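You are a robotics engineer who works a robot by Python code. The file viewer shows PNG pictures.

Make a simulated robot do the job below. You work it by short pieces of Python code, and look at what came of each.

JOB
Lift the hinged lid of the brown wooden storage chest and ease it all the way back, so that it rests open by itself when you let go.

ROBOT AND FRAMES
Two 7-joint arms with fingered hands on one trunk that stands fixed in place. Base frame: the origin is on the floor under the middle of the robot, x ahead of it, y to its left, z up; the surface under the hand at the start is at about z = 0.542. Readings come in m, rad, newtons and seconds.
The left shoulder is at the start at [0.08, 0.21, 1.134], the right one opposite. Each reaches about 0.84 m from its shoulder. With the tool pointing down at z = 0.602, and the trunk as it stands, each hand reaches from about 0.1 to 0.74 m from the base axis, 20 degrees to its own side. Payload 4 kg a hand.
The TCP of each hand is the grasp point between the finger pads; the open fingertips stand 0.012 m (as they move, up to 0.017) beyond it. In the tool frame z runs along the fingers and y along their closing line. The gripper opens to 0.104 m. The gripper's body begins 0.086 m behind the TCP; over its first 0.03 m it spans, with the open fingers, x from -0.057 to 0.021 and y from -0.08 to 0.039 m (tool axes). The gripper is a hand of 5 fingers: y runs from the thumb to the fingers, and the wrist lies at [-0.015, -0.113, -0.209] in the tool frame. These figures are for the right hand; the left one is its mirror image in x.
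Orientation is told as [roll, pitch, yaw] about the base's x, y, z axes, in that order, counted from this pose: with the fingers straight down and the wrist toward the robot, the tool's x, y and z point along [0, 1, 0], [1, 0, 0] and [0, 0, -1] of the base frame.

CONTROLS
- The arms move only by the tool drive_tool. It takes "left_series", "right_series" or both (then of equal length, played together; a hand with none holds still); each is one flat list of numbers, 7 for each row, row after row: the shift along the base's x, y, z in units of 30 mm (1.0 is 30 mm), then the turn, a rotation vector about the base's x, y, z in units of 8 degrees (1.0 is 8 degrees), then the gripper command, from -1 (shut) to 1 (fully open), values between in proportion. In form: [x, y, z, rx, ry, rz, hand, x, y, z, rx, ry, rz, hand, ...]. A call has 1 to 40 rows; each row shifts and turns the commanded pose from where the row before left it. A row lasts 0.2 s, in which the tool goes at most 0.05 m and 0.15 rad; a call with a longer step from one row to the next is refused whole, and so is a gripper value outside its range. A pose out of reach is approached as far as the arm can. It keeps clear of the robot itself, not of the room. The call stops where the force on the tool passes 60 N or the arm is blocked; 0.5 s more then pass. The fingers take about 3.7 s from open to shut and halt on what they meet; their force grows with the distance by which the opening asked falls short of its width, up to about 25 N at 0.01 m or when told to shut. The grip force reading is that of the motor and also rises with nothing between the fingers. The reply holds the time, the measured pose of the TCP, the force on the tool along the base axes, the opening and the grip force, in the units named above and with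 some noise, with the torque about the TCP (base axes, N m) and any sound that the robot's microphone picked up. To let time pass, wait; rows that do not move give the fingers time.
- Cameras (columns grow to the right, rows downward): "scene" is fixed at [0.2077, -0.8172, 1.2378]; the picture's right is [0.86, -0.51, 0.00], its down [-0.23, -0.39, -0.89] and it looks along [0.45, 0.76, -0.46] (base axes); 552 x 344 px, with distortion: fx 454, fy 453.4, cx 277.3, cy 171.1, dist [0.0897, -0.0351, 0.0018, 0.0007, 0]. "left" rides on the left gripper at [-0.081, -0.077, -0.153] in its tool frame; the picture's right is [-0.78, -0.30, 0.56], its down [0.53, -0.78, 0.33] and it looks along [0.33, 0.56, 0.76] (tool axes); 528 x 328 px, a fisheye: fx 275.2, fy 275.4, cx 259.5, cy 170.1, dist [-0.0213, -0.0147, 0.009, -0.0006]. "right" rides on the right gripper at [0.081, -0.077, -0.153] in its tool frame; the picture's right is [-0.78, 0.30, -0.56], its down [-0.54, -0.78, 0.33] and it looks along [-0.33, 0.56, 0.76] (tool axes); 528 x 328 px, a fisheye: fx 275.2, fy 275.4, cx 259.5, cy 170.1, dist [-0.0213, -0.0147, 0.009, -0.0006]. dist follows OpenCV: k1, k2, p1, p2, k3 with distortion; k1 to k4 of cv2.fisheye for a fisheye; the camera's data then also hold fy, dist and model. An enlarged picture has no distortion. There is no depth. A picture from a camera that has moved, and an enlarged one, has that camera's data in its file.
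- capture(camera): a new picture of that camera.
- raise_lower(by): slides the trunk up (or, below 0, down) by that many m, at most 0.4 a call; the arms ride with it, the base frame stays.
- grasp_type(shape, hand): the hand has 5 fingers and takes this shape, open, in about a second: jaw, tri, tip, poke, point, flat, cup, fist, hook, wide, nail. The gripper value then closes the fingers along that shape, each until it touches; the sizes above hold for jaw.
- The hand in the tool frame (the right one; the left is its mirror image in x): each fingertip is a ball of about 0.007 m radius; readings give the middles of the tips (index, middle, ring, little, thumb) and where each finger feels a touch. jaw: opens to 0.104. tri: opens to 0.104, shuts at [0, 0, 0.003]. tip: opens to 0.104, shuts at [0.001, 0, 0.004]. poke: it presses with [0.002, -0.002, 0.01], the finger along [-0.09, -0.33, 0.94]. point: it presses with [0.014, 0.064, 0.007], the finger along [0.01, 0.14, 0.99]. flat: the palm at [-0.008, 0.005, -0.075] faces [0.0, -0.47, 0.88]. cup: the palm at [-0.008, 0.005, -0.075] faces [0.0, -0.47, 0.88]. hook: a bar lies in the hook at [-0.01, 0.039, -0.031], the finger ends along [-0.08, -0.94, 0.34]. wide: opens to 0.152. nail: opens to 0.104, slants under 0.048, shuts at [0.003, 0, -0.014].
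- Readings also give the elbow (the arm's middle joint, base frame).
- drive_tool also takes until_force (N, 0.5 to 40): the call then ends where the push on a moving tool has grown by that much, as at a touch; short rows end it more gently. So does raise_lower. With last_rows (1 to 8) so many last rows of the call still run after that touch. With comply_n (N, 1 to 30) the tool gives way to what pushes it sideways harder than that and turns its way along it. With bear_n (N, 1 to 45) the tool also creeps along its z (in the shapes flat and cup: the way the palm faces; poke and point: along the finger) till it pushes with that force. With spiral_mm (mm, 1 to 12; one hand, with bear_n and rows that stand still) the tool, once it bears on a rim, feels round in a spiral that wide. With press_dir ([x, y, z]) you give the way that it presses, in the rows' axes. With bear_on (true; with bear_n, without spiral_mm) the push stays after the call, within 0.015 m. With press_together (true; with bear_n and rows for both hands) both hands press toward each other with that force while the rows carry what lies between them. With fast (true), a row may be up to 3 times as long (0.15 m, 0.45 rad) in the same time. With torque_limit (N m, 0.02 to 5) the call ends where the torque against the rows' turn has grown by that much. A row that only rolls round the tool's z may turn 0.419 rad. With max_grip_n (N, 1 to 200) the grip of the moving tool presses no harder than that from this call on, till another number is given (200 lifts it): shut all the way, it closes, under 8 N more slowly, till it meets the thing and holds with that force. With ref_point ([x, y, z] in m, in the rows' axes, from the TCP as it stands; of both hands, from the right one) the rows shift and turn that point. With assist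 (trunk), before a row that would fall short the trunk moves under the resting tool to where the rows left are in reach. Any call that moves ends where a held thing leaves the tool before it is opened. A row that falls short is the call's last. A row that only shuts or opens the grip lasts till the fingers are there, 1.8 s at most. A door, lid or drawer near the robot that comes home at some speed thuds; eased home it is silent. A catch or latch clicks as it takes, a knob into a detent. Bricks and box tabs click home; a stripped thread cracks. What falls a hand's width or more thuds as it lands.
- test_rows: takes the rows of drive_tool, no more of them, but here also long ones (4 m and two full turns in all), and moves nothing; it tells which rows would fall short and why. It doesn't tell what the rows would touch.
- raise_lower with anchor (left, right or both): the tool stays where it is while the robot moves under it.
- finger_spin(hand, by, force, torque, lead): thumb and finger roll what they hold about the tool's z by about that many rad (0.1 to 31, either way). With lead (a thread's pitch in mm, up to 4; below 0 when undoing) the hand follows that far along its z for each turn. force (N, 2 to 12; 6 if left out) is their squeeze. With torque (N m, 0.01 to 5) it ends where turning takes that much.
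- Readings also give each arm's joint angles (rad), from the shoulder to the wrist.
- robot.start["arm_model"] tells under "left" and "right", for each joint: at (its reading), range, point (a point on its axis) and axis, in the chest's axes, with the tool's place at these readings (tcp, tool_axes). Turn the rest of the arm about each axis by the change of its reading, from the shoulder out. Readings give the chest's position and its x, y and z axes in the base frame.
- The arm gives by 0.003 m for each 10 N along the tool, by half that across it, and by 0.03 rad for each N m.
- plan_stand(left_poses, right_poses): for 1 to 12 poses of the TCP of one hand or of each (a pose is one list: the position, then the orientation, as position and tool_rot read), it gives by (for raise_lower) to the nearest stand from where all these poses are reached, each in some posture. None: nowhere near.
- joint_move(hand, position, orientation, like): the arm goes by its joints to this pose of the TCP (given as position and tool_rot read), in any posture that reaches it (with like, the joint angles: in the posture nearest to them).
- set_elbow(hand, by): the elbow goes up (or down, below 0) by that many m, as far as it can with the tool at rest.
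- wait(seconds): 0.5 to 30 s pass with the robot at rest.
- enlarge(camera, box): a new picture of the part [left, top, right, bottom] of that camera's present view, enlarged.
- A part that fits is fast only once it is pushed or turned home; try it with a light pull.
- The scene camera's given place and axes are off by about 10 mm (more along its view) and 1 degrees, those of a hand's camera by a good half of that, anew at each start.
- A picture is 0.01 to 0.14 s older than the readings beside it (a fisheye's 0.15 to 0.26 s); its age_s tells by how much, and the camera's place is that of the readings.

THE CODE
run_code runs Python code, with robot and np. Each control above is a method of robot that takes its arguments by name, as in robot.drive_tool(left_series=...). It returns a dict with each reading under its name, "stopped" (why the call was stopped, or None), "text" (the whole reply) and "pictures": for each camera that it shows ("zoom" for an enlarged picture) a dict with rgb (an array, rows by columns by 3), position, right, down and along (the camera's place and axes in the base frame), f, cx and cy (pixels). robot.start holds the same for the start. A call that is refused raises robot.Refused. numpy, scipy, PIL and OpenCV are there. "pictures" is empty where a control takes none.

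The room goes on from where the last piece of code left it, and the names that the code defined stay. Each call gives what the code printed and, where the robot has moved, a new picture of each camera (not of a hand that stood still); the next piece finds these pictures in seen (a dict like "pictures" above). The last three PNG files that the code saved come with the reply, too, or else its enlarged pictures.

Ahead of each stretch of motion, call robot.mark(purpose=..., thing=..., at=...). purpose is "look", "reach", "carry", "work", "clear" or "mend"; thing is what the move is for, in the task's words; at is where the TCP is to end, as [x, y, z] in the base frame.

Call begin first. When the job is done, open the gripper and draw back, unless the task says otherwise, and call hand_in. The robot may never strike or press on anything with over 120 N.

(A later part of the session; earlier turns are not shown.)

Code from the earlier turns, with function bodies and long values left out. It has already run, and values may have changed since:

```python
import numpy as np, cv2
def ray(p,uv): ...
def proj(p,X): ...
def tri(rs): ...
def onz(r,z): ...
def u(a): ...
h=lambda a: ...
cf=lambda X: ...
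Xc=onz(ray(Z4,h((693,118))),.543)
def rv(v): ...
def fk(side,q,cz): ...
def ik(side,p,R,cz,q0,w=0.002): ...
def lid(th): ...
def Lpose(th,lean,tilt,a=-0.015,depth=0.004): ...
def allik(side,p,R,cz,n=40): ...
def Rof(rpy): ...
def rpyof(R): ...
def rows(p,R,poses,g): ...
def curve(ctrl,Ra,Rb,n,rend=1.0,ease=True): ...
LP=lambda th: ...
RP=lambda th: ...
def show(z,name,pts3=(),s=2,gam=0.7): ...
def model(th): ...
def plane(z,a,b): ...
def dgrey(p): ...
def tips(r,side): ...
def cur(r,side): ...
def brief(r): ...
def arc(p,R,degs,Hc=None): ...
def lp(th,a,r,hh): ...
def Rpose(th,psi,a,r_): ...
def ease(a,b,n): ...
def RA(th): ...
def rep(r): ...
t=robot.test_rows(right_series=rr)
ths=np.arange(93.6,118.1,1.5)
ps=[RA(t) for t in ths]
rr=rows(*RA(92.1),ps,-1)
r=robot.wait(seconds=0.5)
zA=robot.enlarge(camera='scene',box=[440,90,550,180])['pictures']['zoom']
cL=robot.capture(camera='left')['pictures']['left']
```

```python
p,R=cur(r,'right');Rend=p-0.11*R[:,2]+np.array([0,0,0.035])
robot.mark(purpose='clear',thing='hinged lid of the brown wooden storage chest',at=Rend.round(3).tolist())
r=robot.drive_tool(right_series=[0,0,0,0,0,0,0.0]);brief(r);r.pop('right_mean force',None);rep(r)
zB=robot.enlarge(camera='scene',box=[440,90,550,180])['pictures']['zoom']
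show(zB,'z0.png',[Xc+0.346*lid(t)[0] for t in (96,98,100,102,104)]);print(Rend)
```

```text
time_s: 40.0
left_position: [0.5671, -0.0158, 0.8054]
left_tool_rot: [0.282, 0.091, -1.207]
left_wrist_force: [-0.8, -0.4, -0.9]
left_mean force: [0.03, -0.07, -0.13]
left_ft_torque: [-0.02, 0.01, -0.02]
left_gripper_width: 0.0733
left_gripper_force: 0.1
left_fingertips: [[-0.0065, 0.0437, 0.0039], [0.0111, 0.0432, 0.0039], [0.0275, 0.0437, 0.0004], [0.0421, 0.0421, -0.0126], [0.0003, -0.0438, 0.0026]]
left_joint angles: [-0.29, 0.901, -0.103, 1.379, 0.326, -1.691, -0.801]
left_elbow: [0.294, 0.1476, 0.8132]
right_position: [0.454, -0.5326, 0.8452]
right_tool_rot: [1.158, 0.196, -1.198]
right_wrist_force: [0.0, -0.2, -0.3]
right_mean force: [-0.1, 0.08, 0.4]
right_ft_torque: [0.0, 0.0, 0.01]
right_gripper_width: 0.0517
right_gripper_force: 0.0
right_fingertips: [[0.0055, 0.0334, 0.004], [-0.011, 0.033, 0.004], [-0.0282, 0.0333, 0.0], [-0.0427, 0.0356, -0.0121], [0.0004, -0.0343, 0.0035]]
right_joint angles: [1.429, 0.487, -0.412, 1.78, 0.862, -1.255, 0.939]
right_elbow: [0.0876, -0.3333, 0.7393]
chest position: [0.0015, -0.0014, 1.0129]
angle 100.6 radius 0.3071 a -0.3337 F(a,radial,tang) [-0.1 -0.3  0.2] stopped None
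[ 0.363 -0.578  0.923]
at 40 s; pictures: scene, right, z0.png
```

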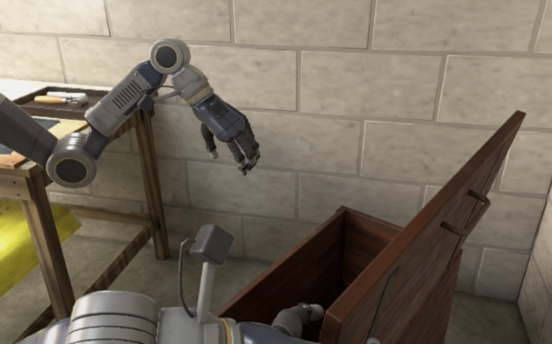

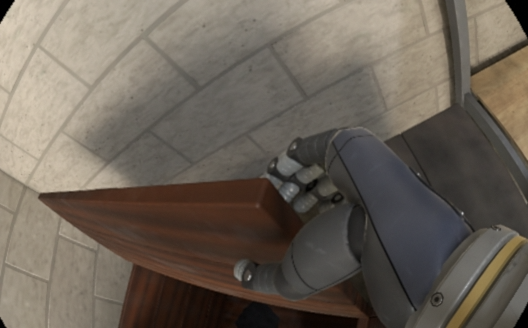

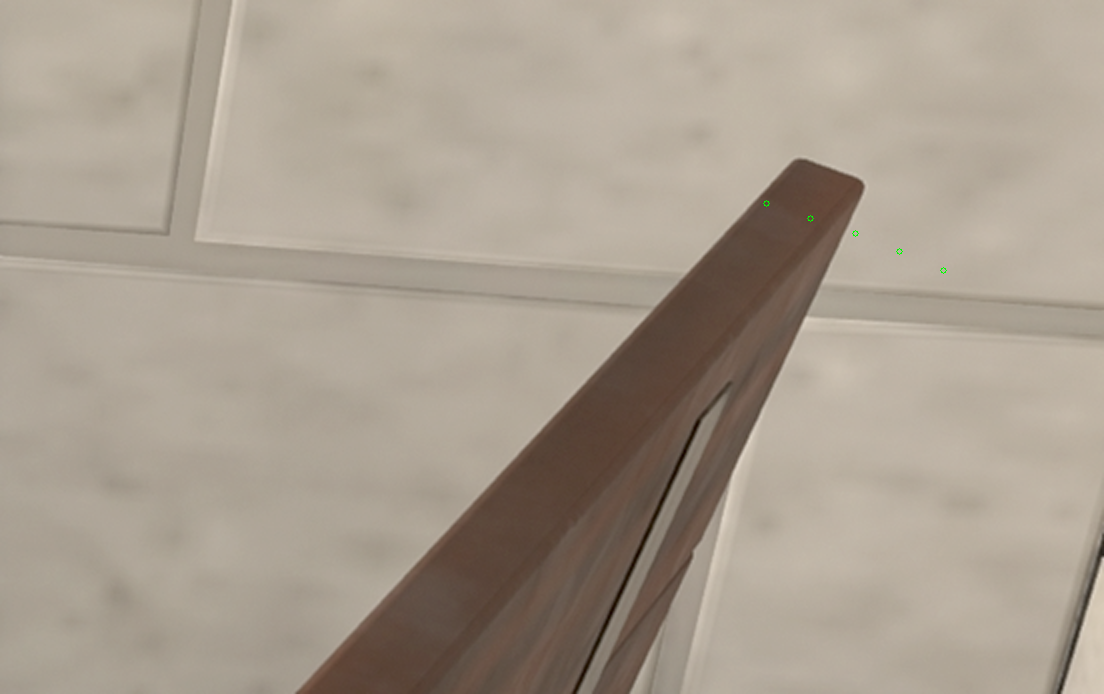

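```python
p,R=cur(r,'right');Rend=p-0.14*R[:,2]+np.array([0,0.02,0.05])
ps=curve([p,p-0.10*R[:,2],Rend],R,R,8);rr=rows(p,R,ps,np.linspace(0.125,1,8))
t=robot.test_rows(right_series=rr);print(t['text'],Rend)
if 'every row' in t['text']:
    robot.mark(purpose='clear',thing='hinged lid of the brown wooden storage chest',at=Rend.round(3).tolist())
    r=robot.drive_tool(right_series=rr,left_series=[x for g in np.linspace(0.475,1,8) for x in (0,0,0,0,0,0,float(g))]);brief(r)
    zC=robot.enlarge(camera='scene',box=[440,90,550,180])['pictures']['zoom']
    show(zC,'z0.png',[Xc+0.346*lid(t)[0] for t in (96,98,100,102,104)])
    zD=robot.enlarge(camera='scene',box=[380,220,500,344])['pictures']['zoom'];show(zD,'z1.png',[Xc])
    cR=robot.capture(camera='right')['pictures']['right'];print(proj(cR,np.array([[0.347,-0.552,0.68],[0.42,-0.64,0.68]])))
```

```text
every row is in reach
right fingertips at the last pose, as now bent (base frame): [[0.356, -0.598, 0.946], [0.349, -0.598, 0.931], [0.338, -0.599, 0.917], [0.323, -0.606, 0.908], [0.329, -0.537, 0.954]] [ 0.339 -0.569  0.95 ]
time_s: 42.7
left_position: [0.5668, -0.0142, 0.8043]
left_tool_rot: [0.282, 0.091, -1.207]
left_wrist_force: [-0.2, -0.5, -0.5]
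left_ft_torque: [-0.01, 0.01, 0.01]
left_gripper_width: 0.1019
left_gripper_force: 0.0
left_fingertips: [[-0.0057, 0.0575, 0.003], [0.0109, 0.0587, 0.0044], [0.027, 0.0594, 0.0004], [0.0432, 0.0577, -0.019], [-0.0005, -0.06, 0.0023]]
left_joint angles: [-0.288, 0.899, -0.101, 1.382, 0.328, -1.693, -0.803]
left_elbow: [0.2947, 0.1493, 0.8098]
right_position: [0.3409, -0.5687, 0.9471]
right_tool_rot: [1.158, 0.196, -1.198]
right_wrist_force: [-0.4, 0.2, 0.0]
right_ft_torque: [-0.01, -0.04, -0.03]
right_gripper_width: 0.0978
right_gripper_force: 0.1
right_fingertips: [[0.0062, 0.0579, 0.0035], [-0.01, 0.0587, 0.0038], [-0.0279, 0.0604, 0.0008], [-0.0431, 0.057, -0.0189], [0.0004, -0.0594, 0.002]]
right_joint angles: [1.597, 0.754, -0.178, 1.801, 1.11, -1.662, 0.967]
right_elbow: [0.0694, -0.3978, 0.7815]
chest position: [0.0012, -0.0016, 1.0134]
[[346.659 282.269]
 [333.549 216.316]]
at 44 s; pictures: scene, right, left, z0.png, z1.png
```

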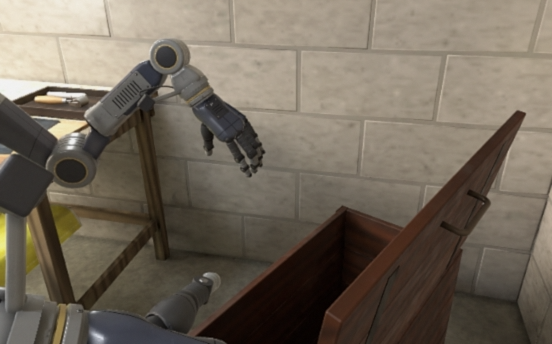

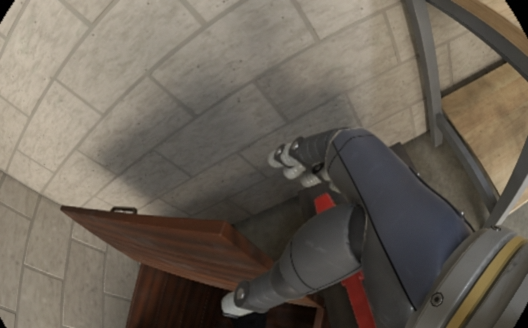

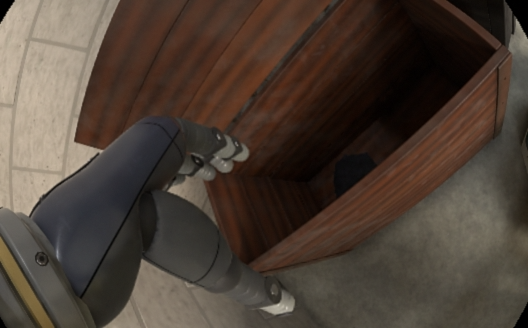

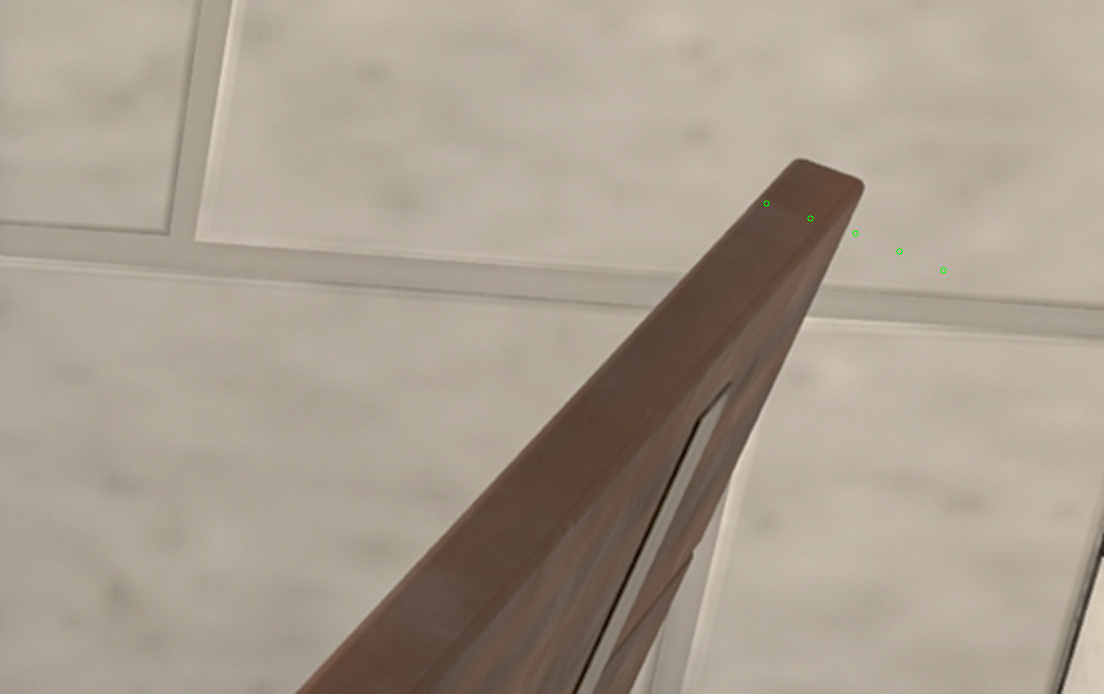

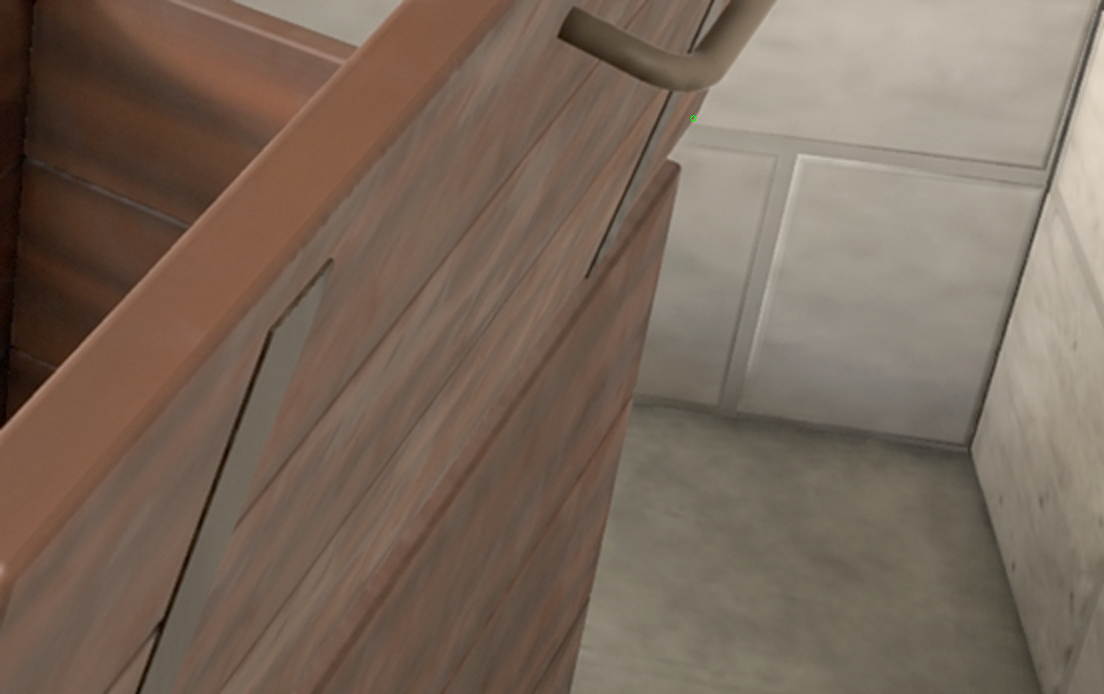

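Request:
hand_in()

```text
Handed in.
```

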